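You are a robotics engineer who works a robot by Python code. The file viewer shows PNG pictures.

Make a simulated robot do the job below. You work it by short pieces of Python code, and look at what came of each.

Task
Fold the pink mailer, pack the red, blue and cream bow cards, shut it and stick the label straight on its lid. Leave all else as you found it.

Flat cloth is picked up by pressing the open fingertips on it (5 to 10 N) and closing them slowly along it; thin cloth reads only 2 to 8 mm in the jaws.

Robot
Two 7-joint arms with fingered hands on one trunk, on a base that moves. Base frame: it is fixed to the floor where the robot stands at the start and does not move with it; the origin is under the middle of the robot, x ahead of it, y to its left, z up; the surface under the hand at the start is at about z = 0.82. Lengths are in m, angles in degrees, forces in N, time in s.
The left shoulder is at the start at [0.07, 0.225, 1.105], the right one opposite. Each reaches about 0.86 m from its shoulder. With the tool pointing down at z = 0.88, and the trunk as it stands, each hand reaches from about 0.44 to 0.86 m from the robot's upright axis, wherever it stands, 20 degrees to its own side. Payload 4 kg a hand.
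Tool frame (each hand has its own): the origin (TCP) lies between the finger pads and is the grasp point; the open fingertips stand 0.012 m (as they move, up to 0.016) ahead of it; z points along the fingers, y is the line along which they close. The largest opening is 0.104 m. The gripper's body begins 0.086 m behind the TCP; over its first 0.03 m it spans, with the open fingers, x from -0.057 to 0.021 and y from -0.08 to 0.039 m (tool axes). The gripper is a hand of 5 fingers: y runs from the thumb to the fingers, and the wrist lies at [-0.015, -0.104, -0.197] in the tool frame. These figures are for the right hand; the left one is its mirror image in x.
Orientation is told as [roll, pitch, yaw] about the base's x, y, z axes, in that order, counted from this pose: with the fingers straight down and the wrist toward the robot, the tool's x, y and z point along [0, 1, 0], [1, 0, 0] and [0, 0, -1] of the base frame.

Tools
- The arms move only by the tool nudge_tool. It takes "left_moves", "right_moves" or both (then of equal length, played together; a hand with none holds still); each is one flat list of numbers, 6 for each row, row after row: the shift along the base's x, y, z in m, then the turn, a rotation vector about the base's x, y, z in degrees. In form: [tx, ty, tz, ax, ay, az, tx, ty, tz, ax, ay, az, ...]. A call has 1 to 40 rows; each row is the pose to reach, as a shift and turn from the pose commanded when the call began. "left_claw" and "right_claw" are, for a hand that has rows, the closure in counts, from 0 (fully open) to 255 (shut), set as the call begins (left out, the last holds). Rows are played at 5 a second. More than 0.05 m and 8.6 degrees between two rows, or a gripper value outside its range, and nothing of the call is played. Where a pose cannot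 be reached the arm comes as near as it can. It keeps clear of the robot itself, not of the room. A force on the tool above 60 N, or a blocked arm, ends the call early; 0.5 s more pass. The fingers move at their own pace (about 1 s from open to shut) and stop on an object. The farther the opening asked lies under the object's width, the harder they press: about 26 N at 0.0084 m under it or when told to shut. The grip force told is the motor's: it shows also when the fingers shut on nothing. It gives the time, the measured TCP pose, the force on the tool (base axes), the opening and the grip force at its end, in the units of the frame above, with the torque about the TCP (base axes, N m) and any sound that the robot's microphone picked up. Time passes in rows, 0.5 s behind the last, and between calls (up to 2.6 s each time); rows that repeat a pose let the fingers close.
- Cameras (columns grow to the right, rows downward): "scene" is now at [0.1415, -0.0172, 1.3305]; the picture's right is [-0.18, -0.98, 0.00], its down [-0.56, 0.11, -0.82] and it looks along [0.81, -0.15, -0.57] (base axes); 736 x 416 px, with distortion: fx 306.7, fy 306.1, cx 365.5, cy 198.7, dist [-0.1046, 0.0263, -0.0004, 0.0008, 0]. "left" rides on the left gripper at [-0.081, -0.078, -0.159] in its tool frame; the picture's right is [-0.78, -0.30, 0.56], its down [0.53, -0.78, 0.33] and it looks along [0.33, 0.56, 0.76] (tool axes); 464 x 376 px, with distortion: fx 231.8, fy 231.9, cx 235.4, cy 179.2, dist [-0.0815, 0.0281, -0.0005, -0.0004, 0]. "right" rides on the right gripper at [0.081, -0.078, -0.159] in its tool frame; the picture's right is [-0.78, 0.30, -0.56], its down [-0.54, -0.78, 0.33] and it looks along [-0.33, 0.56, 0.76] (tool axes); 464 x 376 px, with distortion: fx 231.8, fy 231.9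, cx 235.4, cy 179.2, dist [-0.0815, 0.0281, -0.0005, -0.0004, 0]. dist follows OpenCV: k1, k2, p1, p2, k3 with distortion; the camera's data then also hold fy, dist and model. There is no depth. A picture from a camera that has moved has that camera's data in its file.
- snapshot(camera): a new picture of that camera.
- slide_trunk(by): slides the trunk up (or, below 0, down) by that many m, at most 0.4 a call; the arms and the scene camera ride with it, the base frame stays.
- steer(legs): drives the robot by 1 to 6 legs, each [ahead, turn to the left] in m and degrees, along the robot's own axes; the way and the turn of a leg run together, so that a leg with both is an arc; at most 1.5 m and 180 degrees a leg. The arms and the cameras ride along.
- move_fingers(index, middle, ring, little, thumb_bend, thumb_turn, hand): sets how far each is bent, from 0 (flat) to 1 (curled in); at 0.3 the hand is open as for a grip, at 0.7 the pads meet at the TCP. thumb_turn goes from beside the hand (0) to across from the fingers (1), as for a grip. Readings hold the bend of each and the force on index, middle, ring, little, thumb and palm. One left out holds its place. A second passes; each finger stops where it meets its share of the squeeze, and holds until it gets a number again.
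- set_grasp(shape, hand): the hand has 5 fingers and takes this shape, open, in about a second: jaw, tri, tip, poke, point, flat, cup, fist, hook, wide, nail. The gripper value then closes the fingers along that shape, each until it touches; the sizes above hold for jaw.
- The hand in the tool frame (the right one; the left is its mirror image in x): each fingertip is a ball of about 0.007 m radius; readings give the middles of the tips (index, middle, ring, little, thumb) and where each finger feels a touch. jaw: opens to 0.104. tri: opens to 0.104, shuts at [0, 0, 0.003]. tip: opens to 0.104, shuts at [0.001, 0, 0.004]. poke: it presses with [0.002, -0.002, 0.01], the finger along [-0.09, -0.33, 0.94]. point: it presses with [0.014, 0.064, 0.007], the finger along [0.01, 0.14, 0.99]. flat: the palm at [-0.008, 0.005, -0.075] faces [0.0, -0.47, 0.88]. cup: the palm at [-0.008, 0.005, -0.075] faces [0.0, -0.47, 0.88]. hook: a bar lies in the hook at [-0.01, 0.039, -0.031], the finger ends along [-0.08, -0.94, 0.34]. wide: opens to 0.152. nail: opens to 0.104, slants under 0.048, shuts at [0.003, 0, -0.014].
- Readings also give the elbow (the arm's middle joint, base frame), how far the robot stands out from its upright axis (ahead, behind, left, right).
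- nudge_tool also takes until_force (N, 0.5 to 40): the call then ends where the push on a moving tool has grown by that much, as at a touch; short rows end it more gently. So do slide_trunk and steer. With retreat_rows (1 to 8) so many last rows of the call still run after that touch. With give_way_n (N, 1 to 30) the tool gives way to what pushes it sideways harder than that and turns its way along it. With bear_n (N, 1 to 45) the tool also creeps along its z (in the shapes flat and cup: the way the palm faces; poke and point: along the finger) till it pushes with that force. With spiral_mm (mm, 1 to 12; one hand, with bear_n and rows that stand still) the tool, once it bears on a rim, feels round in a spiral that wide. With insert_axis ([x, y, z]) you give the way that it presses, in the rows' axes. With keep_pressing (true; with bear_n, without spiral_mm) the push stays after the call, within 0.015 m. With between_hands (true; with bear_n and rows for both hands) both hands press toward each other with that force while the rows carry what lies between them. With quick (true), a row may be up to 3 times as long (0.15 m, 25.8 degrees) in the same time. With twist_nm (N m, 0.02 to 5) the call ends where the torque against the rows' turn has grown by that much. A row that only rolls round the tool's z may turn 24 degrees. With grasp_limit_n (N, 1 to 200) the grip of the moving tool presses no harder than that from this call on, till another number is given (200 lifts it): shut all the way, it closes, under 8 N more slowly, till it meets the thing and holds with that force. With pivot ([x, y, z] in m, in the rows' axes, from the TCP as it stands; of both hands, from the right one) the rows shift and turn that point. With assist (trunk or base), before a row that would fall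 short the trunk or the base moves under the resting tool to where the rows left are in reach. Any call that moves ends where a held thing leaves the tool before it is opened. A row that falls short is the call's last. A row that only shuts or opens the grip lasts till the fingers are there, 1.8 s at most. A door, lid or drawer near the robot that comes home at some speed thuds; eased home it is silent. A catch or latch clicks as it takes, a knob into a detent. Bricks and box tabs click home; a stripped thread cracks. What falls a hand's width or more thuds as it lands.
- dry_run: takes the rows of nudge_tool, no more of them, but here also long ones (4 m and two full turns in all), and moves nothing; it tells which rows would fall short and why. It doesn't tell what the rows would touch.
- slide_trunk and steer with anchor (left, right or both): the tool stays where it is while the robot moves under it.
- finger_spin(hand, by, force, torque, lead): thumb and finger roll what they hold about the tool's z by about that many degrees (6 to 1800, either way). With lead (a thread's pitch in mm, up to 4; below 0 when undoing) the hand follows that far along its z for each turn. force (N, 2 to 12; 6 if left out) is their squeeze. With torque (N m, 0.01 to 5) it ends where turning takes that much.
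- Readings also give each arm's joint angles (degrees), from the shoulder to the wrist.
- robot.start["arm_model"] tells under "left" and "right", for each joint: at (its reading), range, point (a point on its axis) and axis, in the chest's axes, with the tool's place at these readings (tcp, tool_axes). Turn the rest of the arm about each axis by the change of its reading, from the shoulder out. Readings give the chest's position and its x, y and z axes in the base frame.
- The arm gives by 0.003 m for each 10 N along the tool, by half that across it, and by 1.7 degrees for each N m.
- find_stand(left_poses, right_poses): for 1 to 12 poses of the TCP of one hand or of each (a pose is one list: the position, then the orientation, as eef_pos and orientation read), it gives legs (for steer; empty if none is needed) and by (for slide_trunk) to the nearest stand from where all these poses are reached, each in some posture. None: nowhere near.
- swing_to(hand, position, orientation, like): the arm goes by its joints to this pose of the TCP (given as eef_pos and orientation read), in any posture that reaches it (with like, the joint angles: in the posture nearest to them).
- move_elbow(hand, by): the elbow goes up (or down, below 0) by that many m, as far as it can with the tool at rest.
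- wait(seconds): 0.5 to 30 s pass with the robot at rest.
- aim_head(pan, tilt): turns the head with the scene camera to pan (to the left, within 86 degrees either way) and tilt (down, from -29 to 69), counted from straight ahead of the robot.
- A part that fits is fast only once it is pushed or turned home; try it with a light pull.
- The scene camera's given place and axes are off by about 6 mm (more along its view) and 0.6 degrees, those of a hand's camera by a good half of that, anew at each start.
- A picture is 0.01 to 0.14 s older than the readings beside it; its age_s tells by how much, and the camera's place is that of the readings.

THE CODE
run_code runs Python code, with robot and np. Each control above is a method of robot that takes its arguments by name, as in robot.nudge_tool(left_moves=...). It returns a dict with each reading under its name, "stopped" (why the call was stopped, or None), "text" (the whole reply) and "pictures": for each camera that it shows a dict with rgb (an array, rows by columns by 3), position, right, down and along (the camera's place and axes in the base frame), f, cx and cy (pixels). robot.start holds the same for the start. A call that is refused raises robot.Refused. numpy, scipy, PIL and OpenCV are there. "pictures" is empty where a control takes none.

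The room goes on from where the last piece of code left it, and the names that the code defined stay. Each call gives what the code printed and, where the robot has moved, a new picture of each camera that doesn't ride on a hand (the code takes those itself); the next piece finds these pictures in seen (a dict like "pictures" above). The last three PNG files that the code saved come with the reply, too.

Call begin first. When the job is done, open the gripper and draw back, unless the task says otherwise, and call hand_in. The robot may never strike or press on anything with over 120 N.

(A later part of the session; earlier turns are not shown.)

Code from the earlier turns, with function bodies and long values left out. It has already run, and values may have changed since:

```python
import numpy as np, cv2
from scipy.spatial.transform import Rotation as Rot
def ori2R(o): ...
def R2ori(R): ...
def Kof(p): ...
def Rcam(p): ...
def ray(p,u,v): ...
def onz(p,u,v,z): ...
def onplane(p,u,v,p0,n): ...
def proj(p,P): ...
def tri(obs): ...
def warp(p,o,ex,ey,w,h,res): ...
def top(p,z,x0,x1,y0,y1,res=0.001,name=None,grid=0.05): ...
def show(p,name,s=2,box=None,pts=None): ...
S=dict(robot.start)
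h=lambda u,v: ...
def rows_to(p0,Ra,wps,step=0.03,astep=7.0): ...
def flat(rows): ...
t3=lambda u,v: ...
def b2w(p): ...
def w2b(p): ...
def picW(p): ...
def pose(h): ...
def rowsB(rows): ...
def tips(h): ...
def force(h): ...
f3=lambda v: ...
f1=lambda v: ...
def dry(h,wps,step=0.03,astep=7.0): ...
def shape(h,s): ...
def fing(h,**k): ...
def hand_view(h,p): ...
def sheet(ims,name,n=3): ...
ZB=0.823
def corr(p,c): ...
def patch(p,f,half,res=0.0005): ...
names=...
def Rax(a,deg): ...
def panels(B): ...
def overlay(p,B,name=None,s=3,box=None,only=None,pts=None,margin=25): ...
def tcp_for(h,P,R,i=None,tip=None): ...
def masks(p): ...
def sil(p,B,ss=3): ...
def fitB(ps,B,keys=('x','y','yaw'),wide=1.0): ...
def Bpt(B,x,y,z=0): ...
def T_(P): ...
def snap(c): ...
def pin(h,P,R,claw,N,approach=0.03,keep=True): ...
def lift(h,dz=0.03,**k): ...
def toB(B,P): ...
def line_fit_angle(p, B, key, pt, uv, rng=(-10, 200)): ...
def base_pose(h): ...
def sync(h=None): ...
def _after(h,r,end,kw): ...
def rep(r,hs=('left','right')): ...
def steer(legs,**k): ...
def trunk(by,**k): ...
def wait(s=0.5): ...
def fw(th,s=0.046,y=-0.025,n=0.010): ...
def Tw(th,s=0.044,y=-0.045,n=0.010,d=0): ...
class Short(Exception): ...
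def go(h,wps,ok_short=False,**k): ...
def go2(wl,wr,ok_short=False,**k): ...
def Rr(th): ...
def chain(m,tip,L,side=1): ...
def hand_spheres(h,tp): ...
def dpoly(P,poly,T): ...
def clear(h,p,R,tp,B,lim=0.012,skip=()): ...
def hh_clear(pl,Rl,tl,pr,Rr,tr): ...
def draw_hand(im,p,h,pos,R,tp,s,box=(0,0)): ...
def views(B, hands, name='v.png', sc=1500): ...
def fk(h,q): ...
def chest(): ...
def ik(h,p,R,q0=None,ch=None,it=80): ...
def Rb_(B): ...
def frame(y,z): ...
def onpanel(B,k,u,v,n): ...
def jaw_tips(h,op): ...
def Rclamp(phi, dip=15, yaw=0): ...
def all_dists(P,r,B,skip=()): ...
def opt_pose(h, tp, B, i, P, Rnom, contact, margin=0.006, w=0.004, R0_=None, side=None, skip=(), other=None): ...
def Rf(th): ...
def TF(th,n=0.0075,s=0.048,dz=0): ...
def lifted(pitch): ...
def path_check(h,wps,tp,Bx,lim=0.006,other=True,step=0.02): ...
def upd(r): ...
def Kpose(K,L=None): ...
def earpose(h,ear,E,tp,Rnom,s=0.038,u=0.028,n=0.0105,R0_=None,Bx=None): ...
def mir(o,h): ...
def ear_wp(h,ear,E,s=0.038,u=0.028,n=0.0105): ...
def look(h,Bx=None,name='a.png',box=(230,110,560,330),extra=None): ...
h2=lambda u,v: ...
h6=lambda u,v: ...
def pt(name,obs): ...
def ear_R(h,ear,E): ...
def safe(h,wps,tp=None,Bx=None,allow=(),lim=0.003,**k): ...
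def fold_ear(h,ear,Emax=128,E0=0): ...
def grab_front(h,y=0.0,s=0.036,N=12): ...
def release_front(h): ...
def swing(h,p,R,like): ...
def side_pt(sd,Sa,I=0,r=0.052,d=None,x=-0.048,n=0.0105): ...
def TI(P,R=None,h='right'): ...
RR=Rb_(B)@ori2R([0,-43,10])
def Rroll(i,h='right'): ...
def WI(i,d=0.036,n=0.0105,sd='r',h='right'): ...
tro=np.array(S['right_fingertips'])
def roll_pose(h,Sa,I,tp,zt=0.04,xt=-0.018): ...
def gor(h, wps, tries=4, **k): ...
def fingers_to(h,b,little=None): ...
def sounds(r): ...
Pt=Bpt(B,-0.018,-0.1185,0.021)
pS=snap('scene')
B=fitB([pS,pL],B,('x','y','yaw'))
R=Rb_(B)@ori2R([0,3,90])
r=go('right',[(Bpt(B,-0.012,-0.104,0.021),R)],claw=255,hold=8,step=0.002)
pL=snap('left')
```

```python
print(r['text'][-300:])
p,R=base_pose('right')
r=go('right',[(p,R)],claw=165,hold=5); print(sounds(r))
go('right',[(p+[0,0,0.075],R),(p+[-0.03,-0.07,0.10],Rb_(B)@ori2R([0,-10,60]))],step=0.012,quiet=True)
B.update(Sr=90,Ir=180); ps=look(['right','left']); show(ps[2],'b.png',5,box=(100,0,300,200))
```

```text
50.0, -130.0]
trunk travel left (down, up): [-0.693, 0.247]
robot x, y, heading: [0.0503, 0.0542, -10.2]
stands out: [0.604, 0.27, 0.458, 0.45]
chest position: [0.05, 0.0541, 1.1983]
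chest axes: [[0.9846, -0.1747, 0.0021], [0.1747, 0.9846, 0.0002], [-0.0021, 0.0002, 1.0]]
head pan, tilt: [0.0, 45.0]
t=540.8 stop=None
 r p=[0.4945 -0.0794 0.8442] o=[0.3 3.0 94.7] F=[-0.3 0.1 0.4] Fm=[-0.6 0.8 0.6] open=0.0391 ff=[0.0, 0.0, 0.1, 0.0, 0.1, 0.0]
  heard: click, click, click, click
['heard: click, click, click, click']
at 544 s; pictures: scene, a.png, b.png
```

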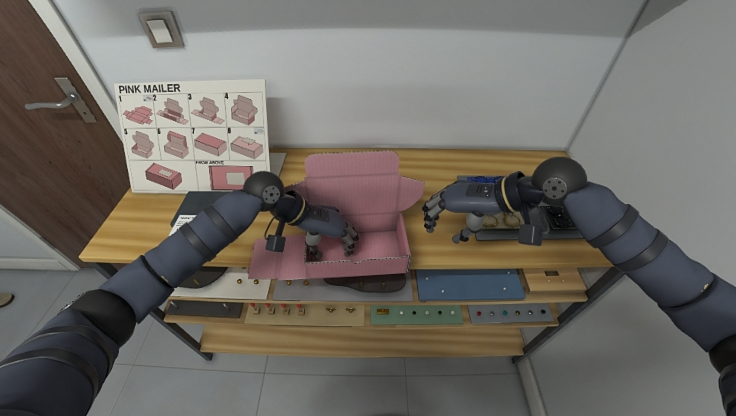

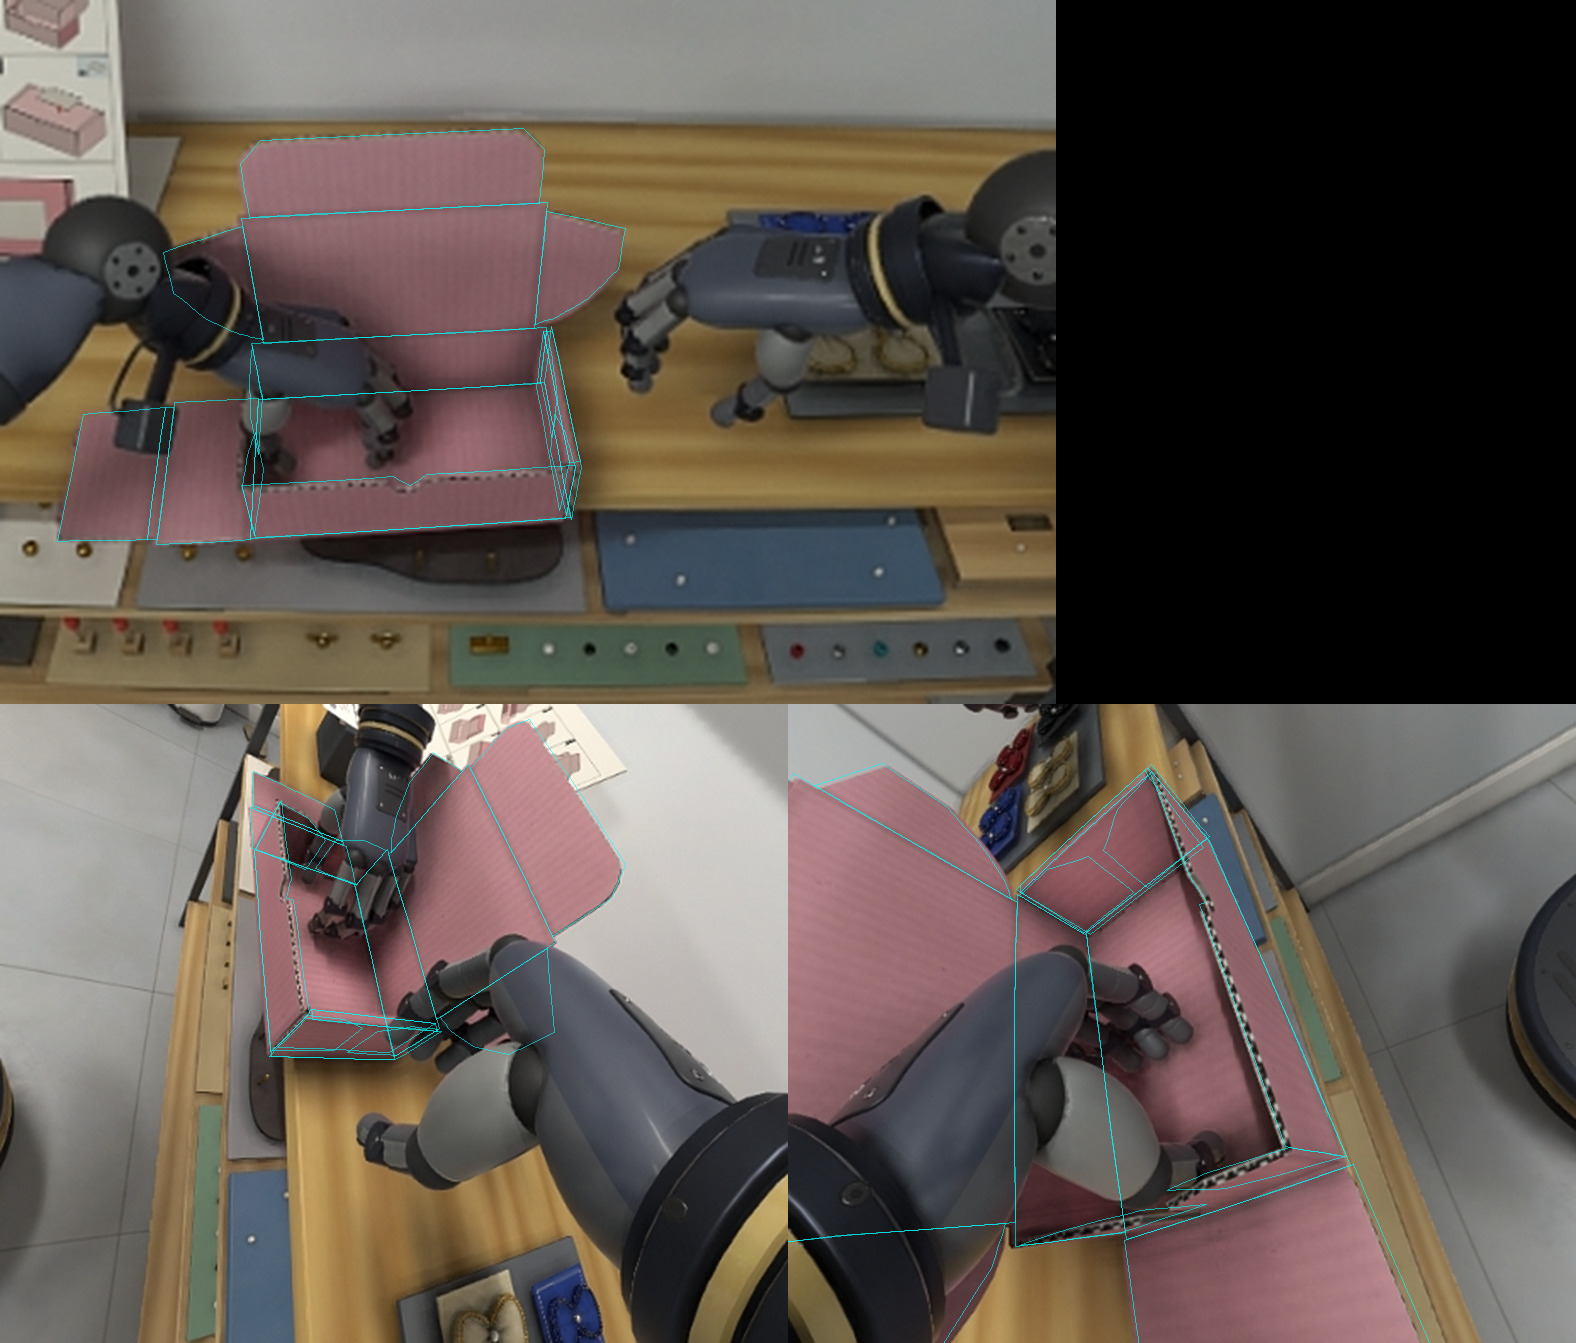

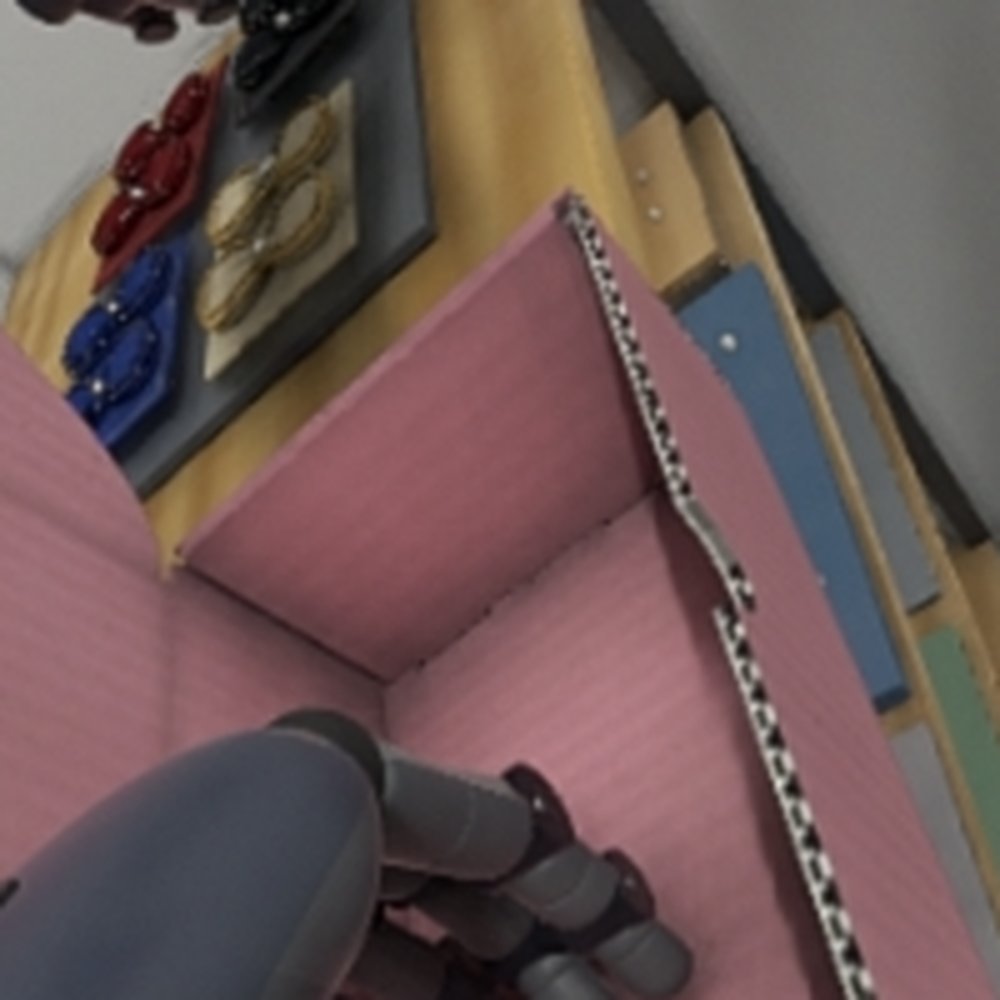

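```python
lift('left',0.02); sync('left'); p,R=pose('left')
go('left',[(p+[-0.005,0,0.09],R),([0.45,0.20,0.99],ori2R([0,-10,-40]))],quiet=True)
def move_box_by_side(h,Bt,N=15,zg=0.035):
    sg=1 if h=='left' else -1
    Rg=lambda b: Rb_(b)@mir([0,0,90],h); Pg=lambda b: Bpt(b,-0.014,sg*0.1045,zg)
    safe(h,[(Pg(B)+[0,0,0.06],Rg(B)),(Pg(B),Rg(B))],tp=jaw_tips(h,0.04),claw=160,quiet=True)
    go(h,[(Pg(B),Rg(B))],claw=255,hold=6,grasp_limit_n=N,quiet=True)
    wp=[]
    for t in np.linspace(0,1,5)[1:]:
        b={k:B[k]+(Bt[k]-B[k])*t for k in('x','y','yaw')}; wp.append((Pg(b)+[0,0,0.001],Rg(b)))
    go(h,wp,step=0.006,astep=2,hold=1)
    p,R=base_pose(h); go(h,[(p,R)],claw=160,hold=4,quiet=True,grasp_limit_n=200); go(h,[(p+[0,0,0.06],R)],step=0.015,quiet=True); sync(h)
    B.update(Bt)
move_box_by_side('right',dict(x=0.505,y=-0.058,yaw=2))
ps=[snap('scene'),snap('left'),snap('right')]; B=fitB(ps,B); look(['left','right']);
```

```text
t=557.1 stop=None
 r p=[0.4941 -0.1620 0.8587] o=[0.1 0.1 92.1] F=[0.2 -1.0 -0.8] open=0.0033 ff=[7.9, 4.5, 1.4, 0.1, 13.9, 0.1]
   touch [[0.008, 0.0017, 0.0039], [-0.0102, 0.0009, 0.0043], [-0.0272, -0.0011, -0.0002], None, [0.0001, -0.008, 0.0042]]
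fit {'x': 0.5095, 'y': -0.059, 'yaw': -3.6341} cost 5526
at 561 s; pictures: scene, a.png
```

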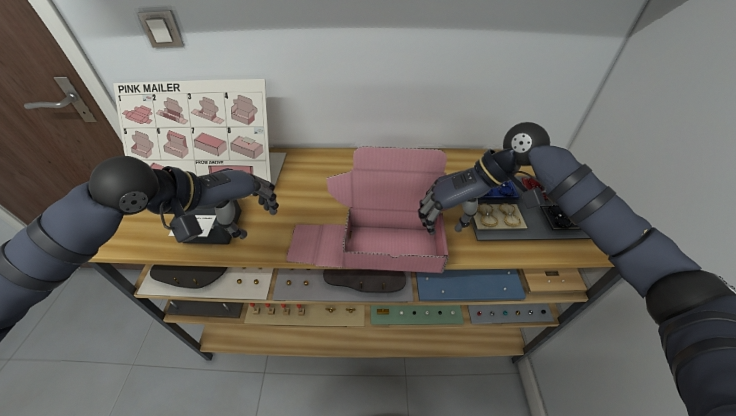

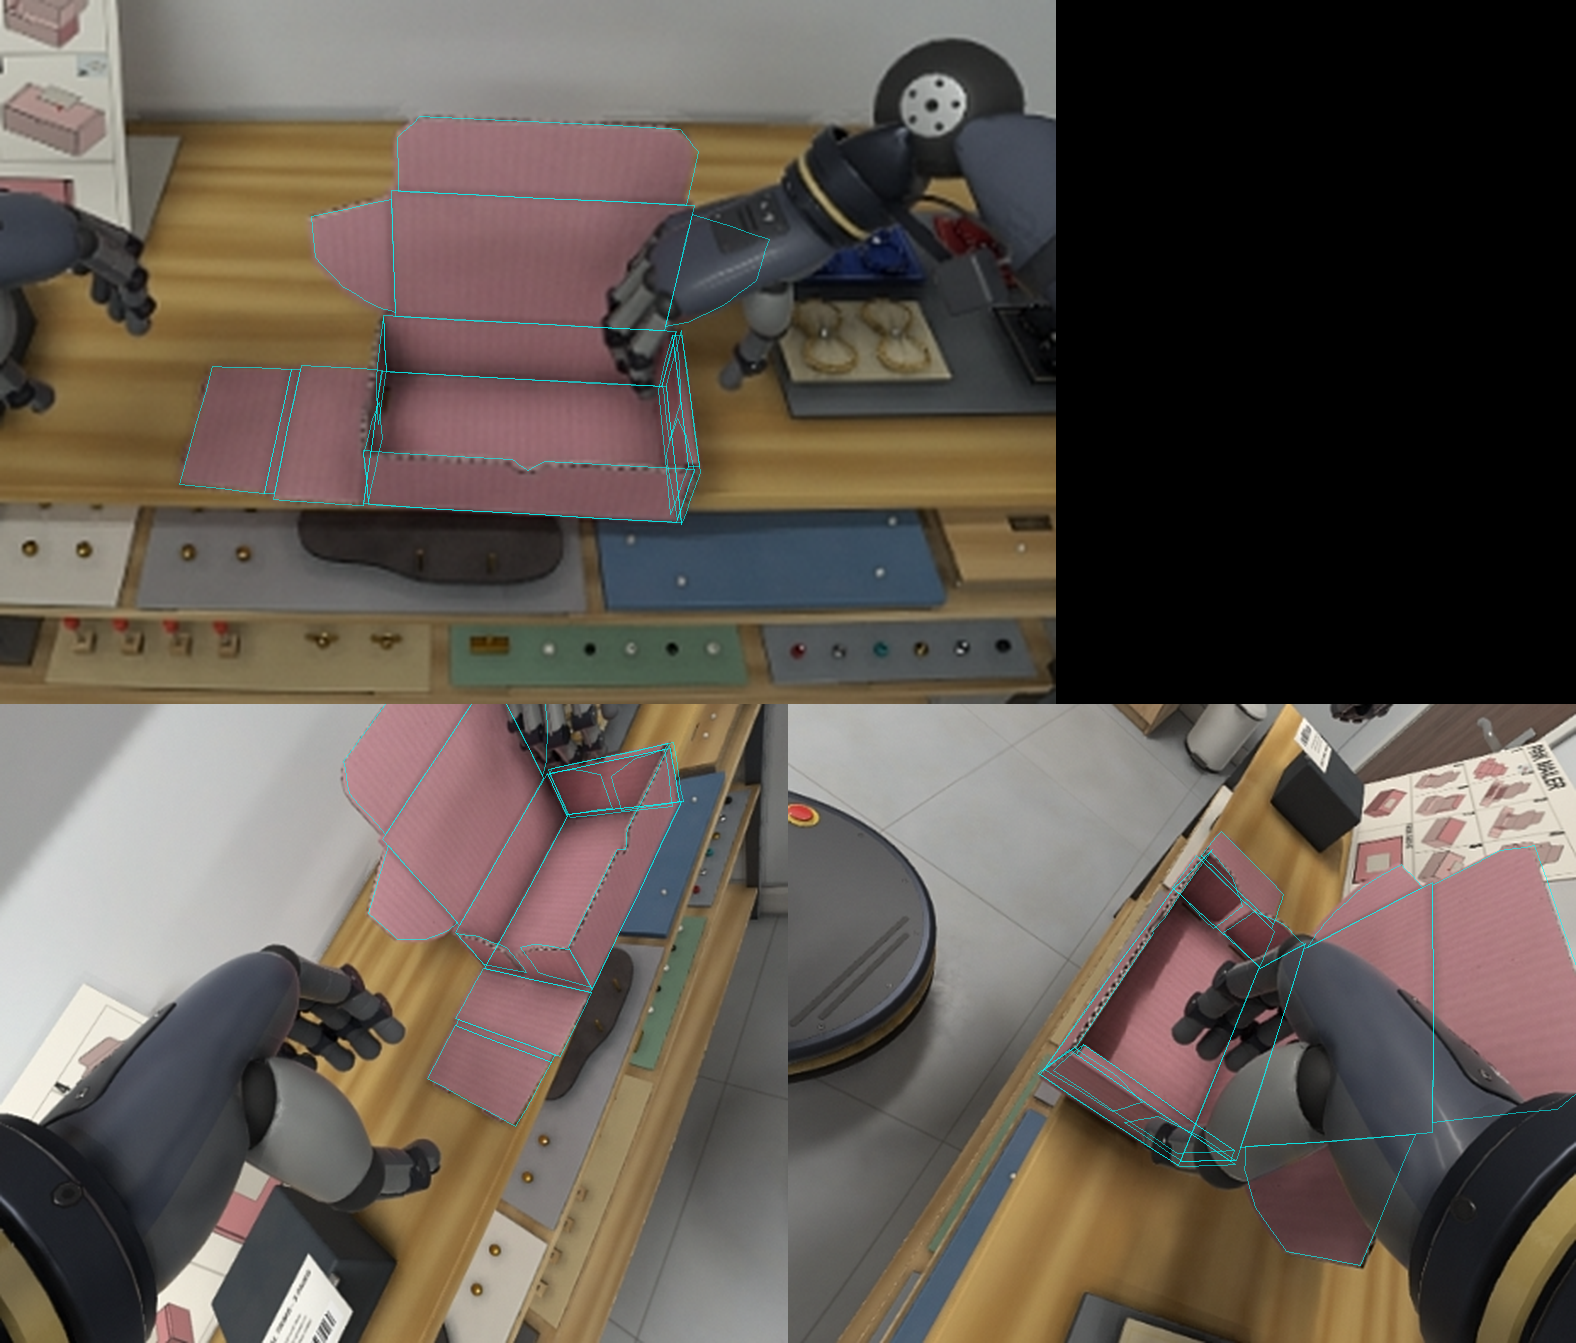

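```python
def move_box_by_side(h,Bt,N=15,zg=0.035):
    sg=1 if h=='left' else -1
    Rg=lambda b: Rb_(b)@mir([0,0,95.5],h); Pg=lambda b: Bpt(b,-0.012,sg*0.1035,zg)
    safe(h,[(Pg(B)+[0,0,0.06],Rg(B)),(Pg(B),Rg(B))],tp=jaw_tips(h,0.04),claw=160,quiet=True)
    go(h,[(Pg(B),Rg(B))],claw=255,hold=6,grasp_limit_n=N,quiet=True)
    wp=[]
    for t in np.linspace(0,1,5)[1:]:
        b={k:B[k]+(Bt[k]-B[k])*t for k in('x','y','yaw')}; wp.append((Pg(b)+[0,0,0.001],Rg(b)))
    go(h,wp,step=0.006,astep=1.5,hold=1)
    p,R=base_pose(h); go(h,[(p,R)],claw=160,hold=4,quiet=True,grasp_limit_n=200); go(h,[(p+[0,0,0.06],R)],step=0.015,quiet=True); sync(h)
    B.update(Bt)
move_box_by_side('right',dict(x=0.506,y=-0.058,yaw=3))
ps=[snap('scene'),snap('left'),snap('right')]; B=fitB(ps,B); overlay(ps[0],B,'a.png',4,'auto')
```

```text
t=566.0 stop=None
 r p=[0.4998 -0.1629 0.8593] o=[0.3 0.0 98.4] F=[-0.3 -0.2 -0.9] open=0.0001 ff=[11.2, 1.4, 2.5, 0.3, 15.4, 0.0]
   touch [[0.0083, 0.0019, 0.005], [-0.0096, 0.0, 0.0033], [-0.0266, -0.0014, 0.0013], None, [-0.0002, -0.0072, 0.0031]]
fit {'x': 0.5105, 'y': -0.0611, 'yaw': 1.7989} cost 4931
at 569 s; pictures: scene, a.png
```

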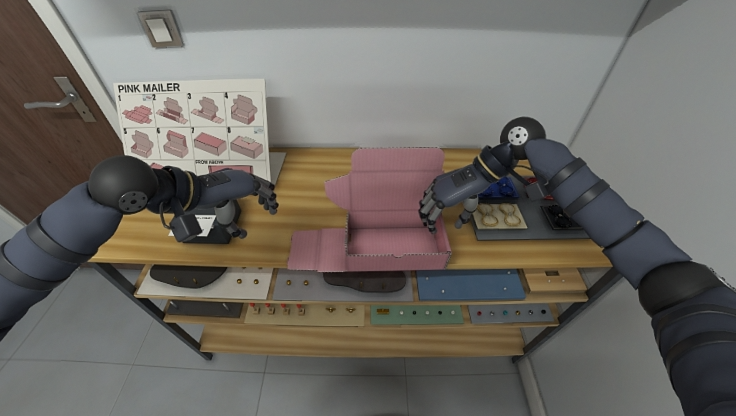

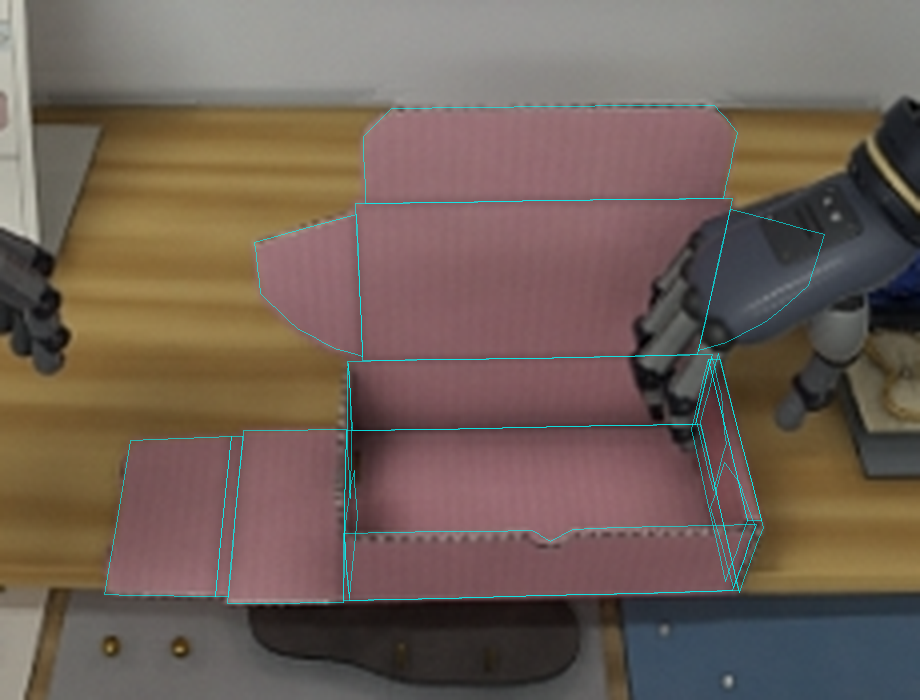

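```python
import inspect
print(B)
print(pose('right')[0], R2ori(pose('right')[1]), pose('left')[0], R2ori(pose('left')[1]))
pics=look(['left','right'])
```

```text
{'x': 0.5105156896263066, 'y': -0.06106184769836559, 'yaw': 1.7989073479468702, 'F': 90.5, 'K': 88.1539589514663, 'L': 0.025701143024947307, 'EKr': 90, 'EFr': 93, 'EKl': 90, 'EFl': 94, 'Sr': 90, 'Ir': 180}
[ 0.49932569 -0.16301848  0.9194    ] [ 2.00000000e-01 -1.27222187e-14  9.84000000e+01] [0.44930644 0.19841314 0.9892    ] [  0.2  -9.8 -39.9]
at 569 s; pictures: a.png
```

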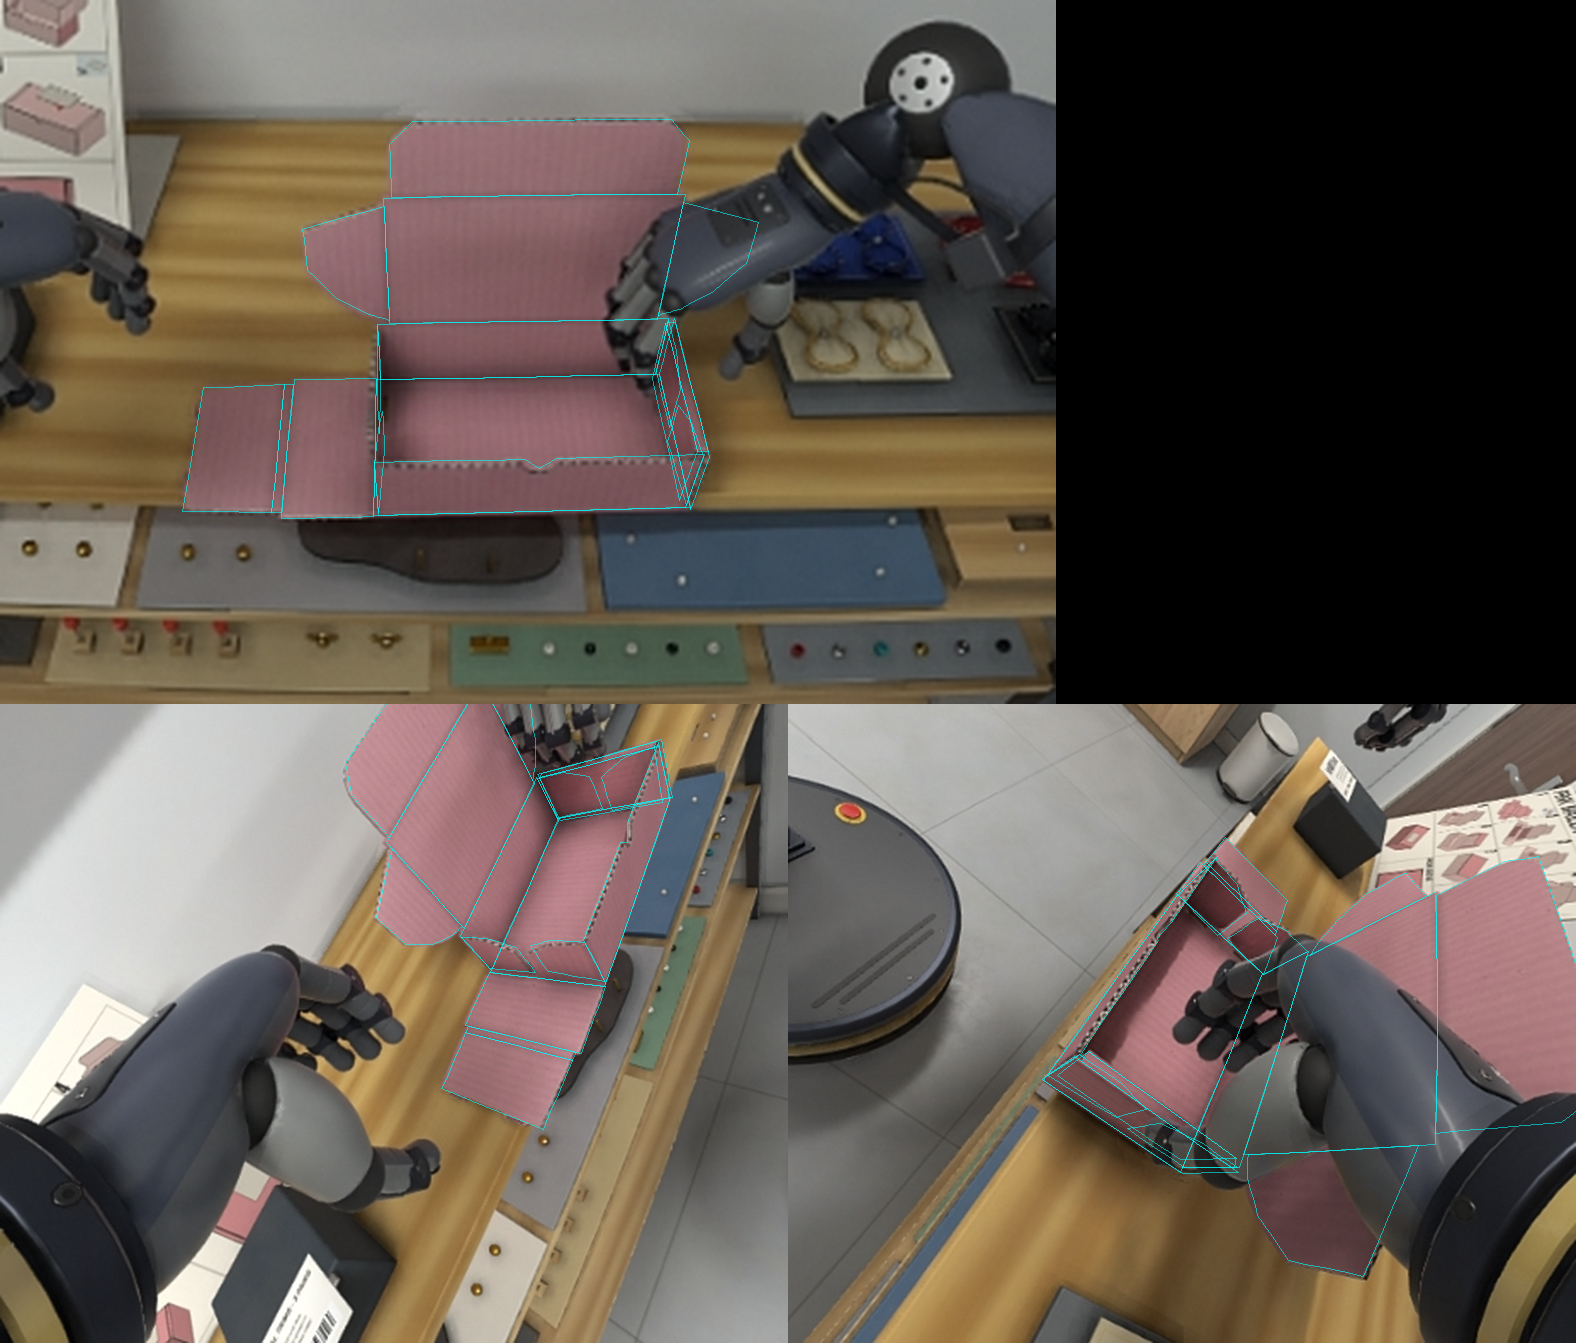

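```python
h='right'
R=Rb_(B)@mir([0,0,85],h); Pp=Bpt(B,-0.004,-0.05,0.0145)
print(np.round(Pp,4))
wps=[(Pp+[0,0,0.085],R),(Pp+[0,0,0.02],R)]
print(path_check(h,wps,jaw_tips(h,0.05),B,0.006))
safe(h,wps,tp=jaw_tips(h,0.05),claw=130,quiet=True)
r=pin(h,Pp,R,130,18,approach=0.02)
print(np.round(toB(B,tips(h)),4))
h='left'
shape(h,'point'); fing(h,index=0.0); wait(1.5)
print(S['left_fingertips'])
RR=Rb_(B)@mir([0,-43,10],h)
for Sa in (0,10,30,50,70,89):
    P,b=side_pt('l',Sa,x=np.interp(Sa,[0,89],[-0.053,-0.044]),r=0.05); print(Sa,np.round(P,4), clear(h,*TI(P,RR,h),np.array(S['left_fingertips']),b))
pics=look(['left','right'])
```

```text
[ 0.5081 -0.1112  0.8375]
{'Gr': ('thumb', 1, 6), 'Ir': ('thumb', -2, 6), 'EFr': ('thumb', 5, 6)}
Traceback (most recent call last):
  File "code86", line 6, in <module>
    safe(h,wps,tp=jaw_tips(h,0.05),claw=130,quiet=True)
    ~~~~^^^^^^^^^^^^^^^^^^^^^^^^^^^^^^^^^^^^^^^^^^^^^^^
  File "code61", line 8, in safe
    if bad: raise Short('path: %s'%bad)
            ^^^^^^^^^^^^^^^^^^^^^^^^^^^
Short: path: {'Ir': ('thumb', -2, 6), 'Gr': ('thumb', 1, 6)}
at 569 s; pictures: none, as the robot has not moved
```

```python
h='right'
p0,R0=base_pose(h)
R=Rb_(B)@mir([0,0,85],h); Pp=Bpt(B,-0.004,-0.05,0.0145)
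wps=[(np.r_[Pp[:2],0.925],R),(Pp+[0,0,0.02],R)]
print(path_check(h,wps,jaw_tips(h,0.05),B,0.008))
safe(h,wps,tp=jaw_tips(h,0.05),claw=130,quiet=True)
r=pin(h,Pp,R,130,18,approach=0.02)
print(np.round(toB(B,tips(h)),4))
h='left'
shape(h,'point'); fing(h,index=0.0); wait(1.5)
print(S['left_fingertips'])
RR=Rb_(B)@mir([0,-43,10],h)
for Sa in (0,10,30,50,70,89):
    P,b=side_pt('l',Sa,x=np.interp(Sa,[0,89],[-0.053,-0.044]),r=0.05); print(Sa,np.round(P,4), clear(h,*TI(P,RR,h),np.array(S['left_fingertips']),b))
pics=look(['left','right'])
```

```text
{'T': ('flange', -29, 4), 'F': ('middle', -5, 6), 'L': ('flange', -28, 6)}
Traceback (most recent call last):
  File "code87", line 6, in <module>
    safe(h,wps,tp=jaw_tips(h,0.05),claw=130,quiet=True)
    ~~~~^^^^^^^^^^^^^^^^^^^^^^^^^^^^^^^^^^^^^^^^^^^^^^^
  File "code61", line 8, in safe
    if bad: raise Short('path: %s'%bad)
            ^^^^^^^^^^^^^^^^^^^^^^^^^^^
Short: path: {'T': ('flange', -29, 4), 'L': ('flange', -28, 6), 'F': ('middle', -5, 6)}
at 569 s; pictures: none, as the robot has not moved
```

```python
R0=np.array([[0,1,0],[1,0,0],[0,0,-1.]]).T
def ori2R(o,_R0=R0.copy()): return Rot.from_euler('xyz',o,degrees=True).as_matrix()@_R0
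def R2ori(R,_R0=R0.copy()): return Rot.from_matrix(R@_R0.T).as_euler('xyz',degrees=True)
print(R2ori(pose('right')[1]))
# list globals that my helper functions rely upon
import types
used=set()
for k,v in list(globals().items()):
    if isinstance(v,types.FunctionType):
        def names(c):
            s=set(c.co_names)
            for x in c.co_consts:
                if isinstance(x,types.CodeType): s|=names(x)
            return s
        for n in names(v.__code__):
            if n in globals() and not isinstance(globals()[n],(types.FunctionType,types.ModuleType,type)): used.add(n)
print(sorted(used))
h='right'
R=Rb_(B)@mir([0,0,85],h); Pp=Bpt(B,-0.004,-0.05,0.0145)
wps=[(np.r_[Pp[:2],0.925],R),(Pp+[0,0,0.02],R)]
print(path_check(h,wps,jaw_tips(h,0.05),B,0.008))
safe(h,wps,tp=jaw_tips(h,0.05),claw=130,quiet=True)
r=pin(h,Pp,R,130,18,approach=0.02)
print(np.round(toB(B,tips(h)),4))
h='left'
shape(h,'point'); fing(h,index=0.0); wait(1.5)
print(S['left_fingertips'])
RR=Rb_(B)@mir([0,-43,10],h)
for Sa in (0,10,30,50,70,89):
    P,b=side_pt('l',Sa,x=np.interp(Sa,[0,89],[-0.053,-0.044]),r=0.05); print(Sa,np.round(P,4), clear(h,*TI(P,RR,h),np.array(S['left_fingertips']),b))
pics=look(['left','right'])
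```

```text
[ 2.00000000e-01 -1.27222187e-14  9.84000000e+01]
['AM', 'B', 'Bl', 'CAL', 'CMD', 'COR', 'FE', 'FL', 'HD', 'HW', 'LOG', 'MCP', 'OBS', 'O_W', 'R', 'R0', 'RR', 'RW', 'S', 'T', 'YAW0', 'ZB', 'back', 'obs', 'robot', 'tipM', 'tk', 'x']
{'Gr': ('thumb', 1, 6), 'Ir': ('thumb', -2, 6), 'EFr': ('thumb', 5, 6)}
Traceback (most recent call last):
  File "code90", line 22, in <module>
    safe(h,wps,tp=jaw_tips(h,0.05),claw=130,quiet=True)
    ~~~~^^^^^^^^^^^^^^^^^^^^^^^^^^^^^^^^^^^^^^^^^^^^^^^
  File "code61", line 8, in safe
    if bad: raise Short('path: %s'%bad)
            ^^^^^^^^^^^^^^^^^^^^^^^^^^^
Short: path: {'Ir': ('thumb', -2, 6), 'Gr': ('thumb', 1, 6)}
at 569 s; pictures: none, as the robot has not moved
```

```python
h='right'
R=Rb_(B)@mir([0,0,85],h); Pp=Bpt(B,-0.004,-0.034,0.0145)
wps=[(np.r_[Pp[:2],0.925],R),(Pp+[0,0,0.02],R)]
print(path_check(h,wps+[(Pp,R)],jaw_tips(h,0.05),B,0.008))
safe(h,wps,tp=jaw_tips(h,0.05),claw=130,quiet=True)
r=pin(h,Pp,R,130,18,approach=0.02)
print(np.round(toB(B,tips(h)),4))
h='left'
shape(h,'point'); fing(h,index=0.0); wait(1.5)
print(S['left_fingertips'])
RR=Rb_(B)@mir([0,-43,10],h)
for Sa in (0,10,30,50,70,89):
    P,b=side_pt('l',Sa,x=np.interp(Sa,[0,89],[-0.053,-0.044]),r=0.05); print(Sa,np.round(P,4), clear(h,*TI(P,RR,h),np.array(S['left_fingertips']),b))
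pics=look(['left','right'])
```

```text
{'base': ('index_tip', 3, 8), 'table': ('index_tip', 6, 8)}
t=574.5 stop=None
 r p=[0.5093 -0.0937 0.8360] o=[-0.4 -0.3 87.0] F=[-1.9 -1.3 17.2] Fm=[-1.4 -1.2 15.3] open=0.0516 ff=[4.6, 2.5, 0.1, 0.0, 10.3, 0.1]
   touch [[0.0105, 0.0344, 0.012], [-0.0084, 0.0329, 0.0114], None, None, [0.0036, -0.0377, 0.012]]
[[-0.0049  0.0001  0.0089]
 [ 0.0117  0.0012  0.0098]
 [ 0.0272 -0.0024  0.0133]
 [ 0.0427 -0.001   0.0261]
 [-0.0052 -0.067   0.0093]]
[[-0.0119, 0.096, -0.0245], [0.009, -0.007, -0.0581], [0.0253, -0.0096, -0.062], [0.0368, -0.0097, -0.0656], [-0.0185, 0.0313, -0.026]]
0 [0.4526 0.0962 0.8125] {'Sl': ('index', -3), 'Gl': ('index', 5), 'Il': ('index', 12), 'table': ('index_tip', 5)}
10 [0.4535 0.0973 0.8213] {'Sl': ('index', -3), 'Gl': ('index', 5), 'Il': ('index', 11), 'table': ('index_tip', 4)}
30 [0.4556 0.0948 0.8389] {'Sl': ('index', -3), 'Gl': ('index', 3), 'Il': ('index', 9)}
50 [0.4579 0.0865 0.8546] {'Sl': ('index', -2), 'Gl': ('index', 3), 'Il': ('index', 8)}
70 [0.4603 0.0734 0.8664] {'Sl': ('index', -1), 'Gl': ('index', 3), 'Il': ('index', 8)}
89 [0.4628 0.0579 0.8728] {'F': ('index', 9), 'EFl': ('index_tip', 5), 'Sl': ('index_tip', 0), 'Gl': ('index', 4), 'Il': ('index', 9)}
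at 580 s; pictures: scene, a.png
```

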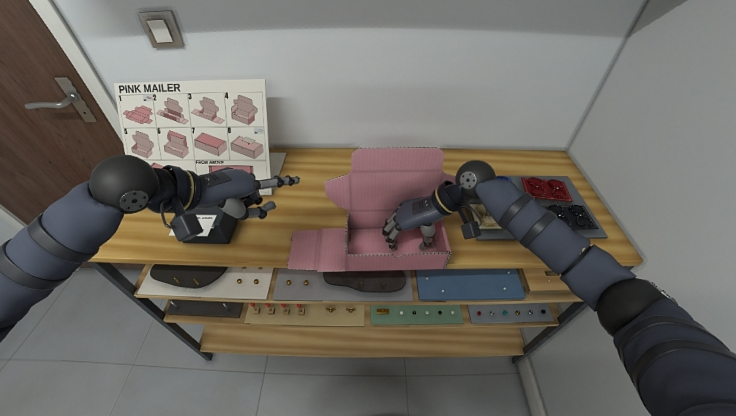

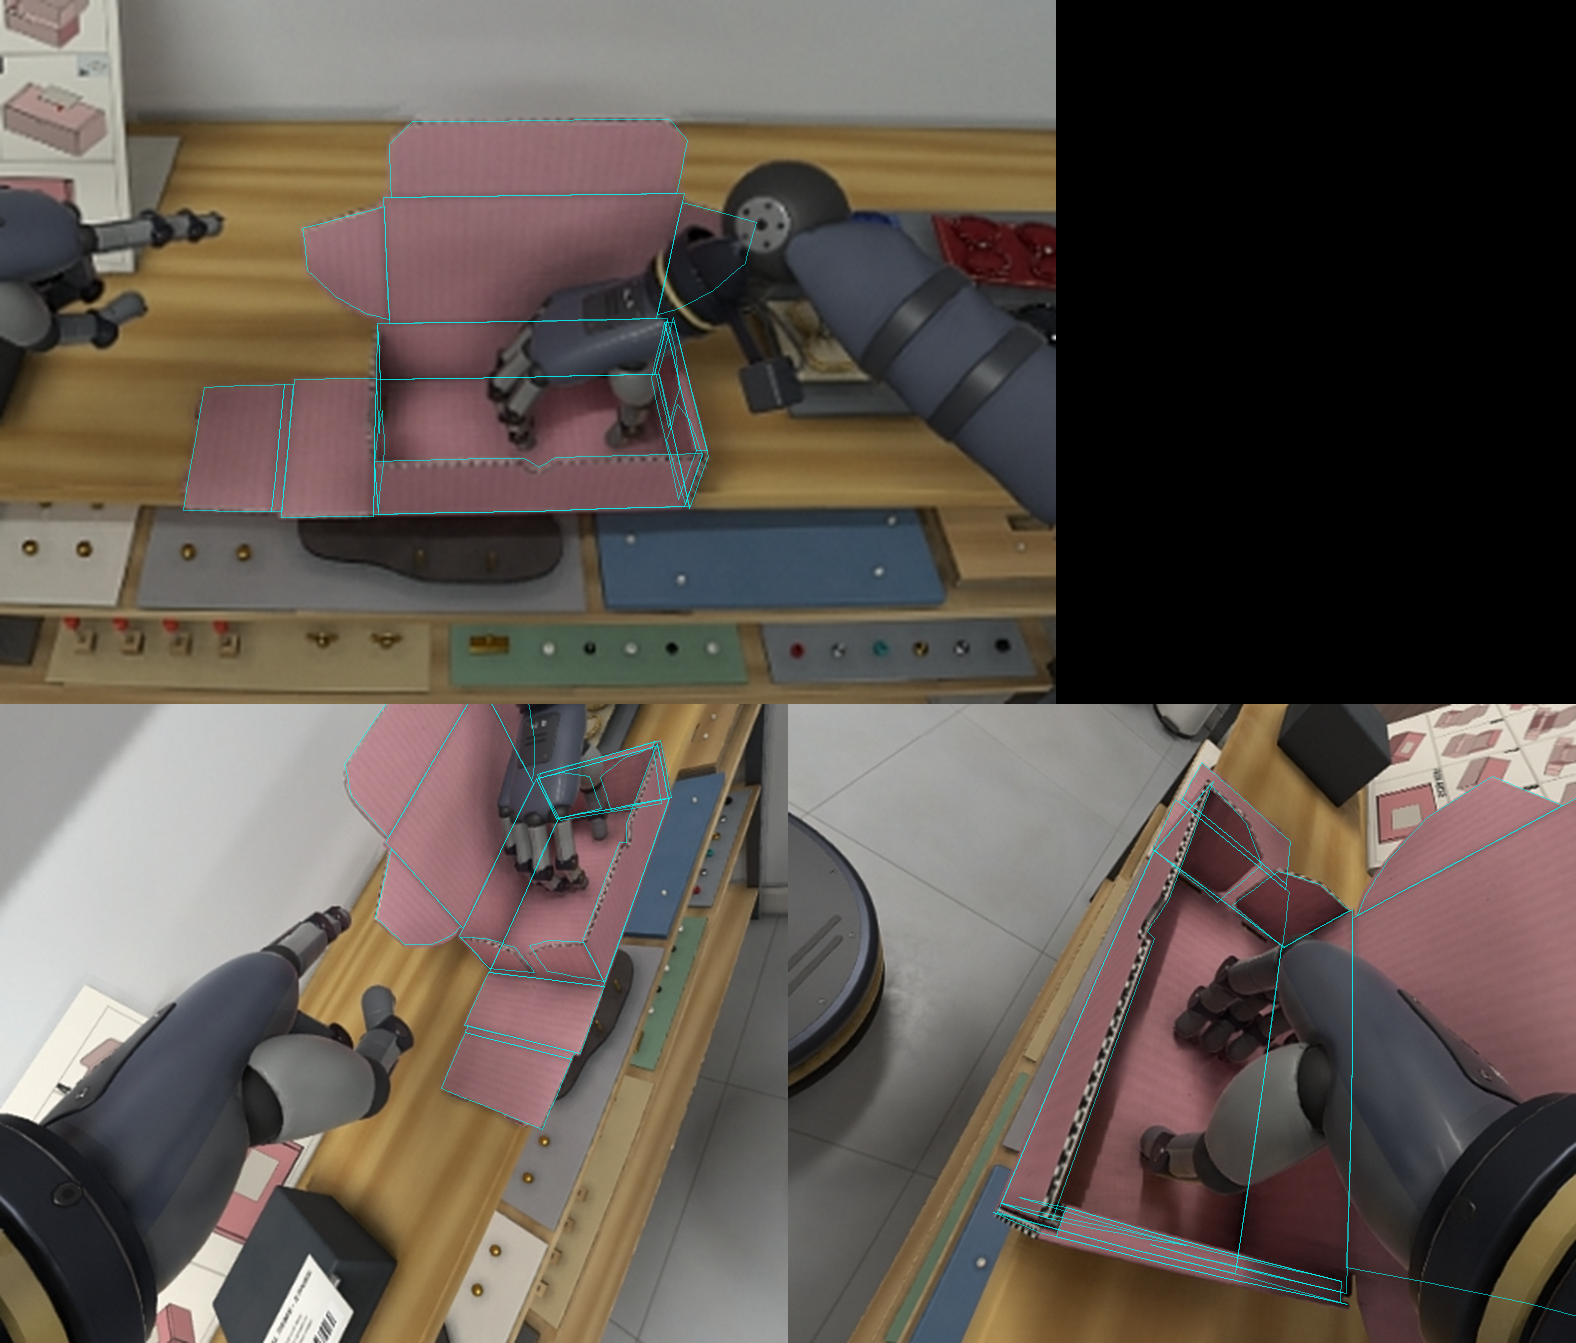

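```python
h='left'
P0,_=side_pt('l',0,x=-0.053,r=0.05)
A1=np.array([0.41,0.13,0.90]); A2=np.array([0.41,P0[1],0.803]); A3=np.array([P0[0],P0[1],0.803])
wps=[TI(A1,RR,h),TI(A2,RR,h),TI(A3,RR,h)]
print([np.round(w[0],3) for w in wps])
print(path_check(h,wps,np.array(S['left_fingertips']),B,0.01))
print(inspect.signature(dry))
arc=[TI(side_pt('l',Sa,x=np.interp(Sa,[0,89],[-0.053,-0.044]),r=0.05)[0],RR,h) for Sa in (0,15,30,45,60,75,89)]
print(dry(h,wps+arc))
```

```text
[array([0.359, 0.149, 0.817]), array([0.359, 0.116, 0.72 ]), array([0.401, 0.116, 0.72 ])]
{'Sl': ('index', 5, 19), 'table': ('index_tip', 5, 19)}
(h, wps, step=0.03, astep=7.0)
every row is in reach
at 580 s; pictures: scene
```

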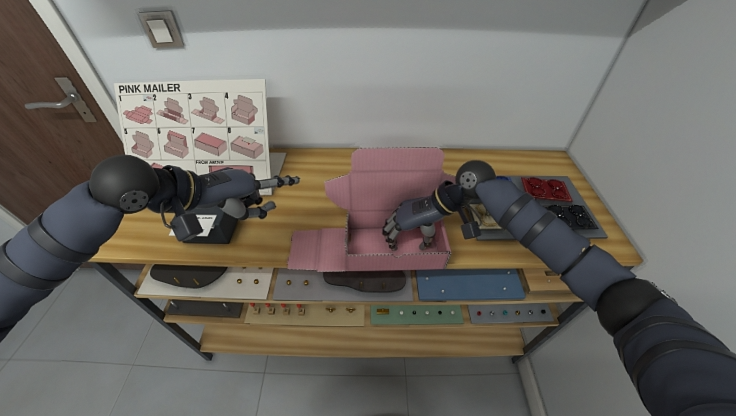

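```python
r=safe(h,wps[:2],quiet=True)
r=go(h,wps[2:],step=0.01,hold=1,until_force=4)
print(np.round(tips(h)[0],4))
pics=look(['left','right'])
```

```text
t=585.4 stop=None
 l p=[0.4025 0.1165 0.7216] o=[-0.1 -43.1 -8.1] F=[-0.4 0.0 0.0] open=0.0511 ff=[0.1, 0.0, 0.0, 0.1, 0.0, 0.0]
[0.4536 0.0972 0.8051]
at 585 s; pictures: scene, a.png
```

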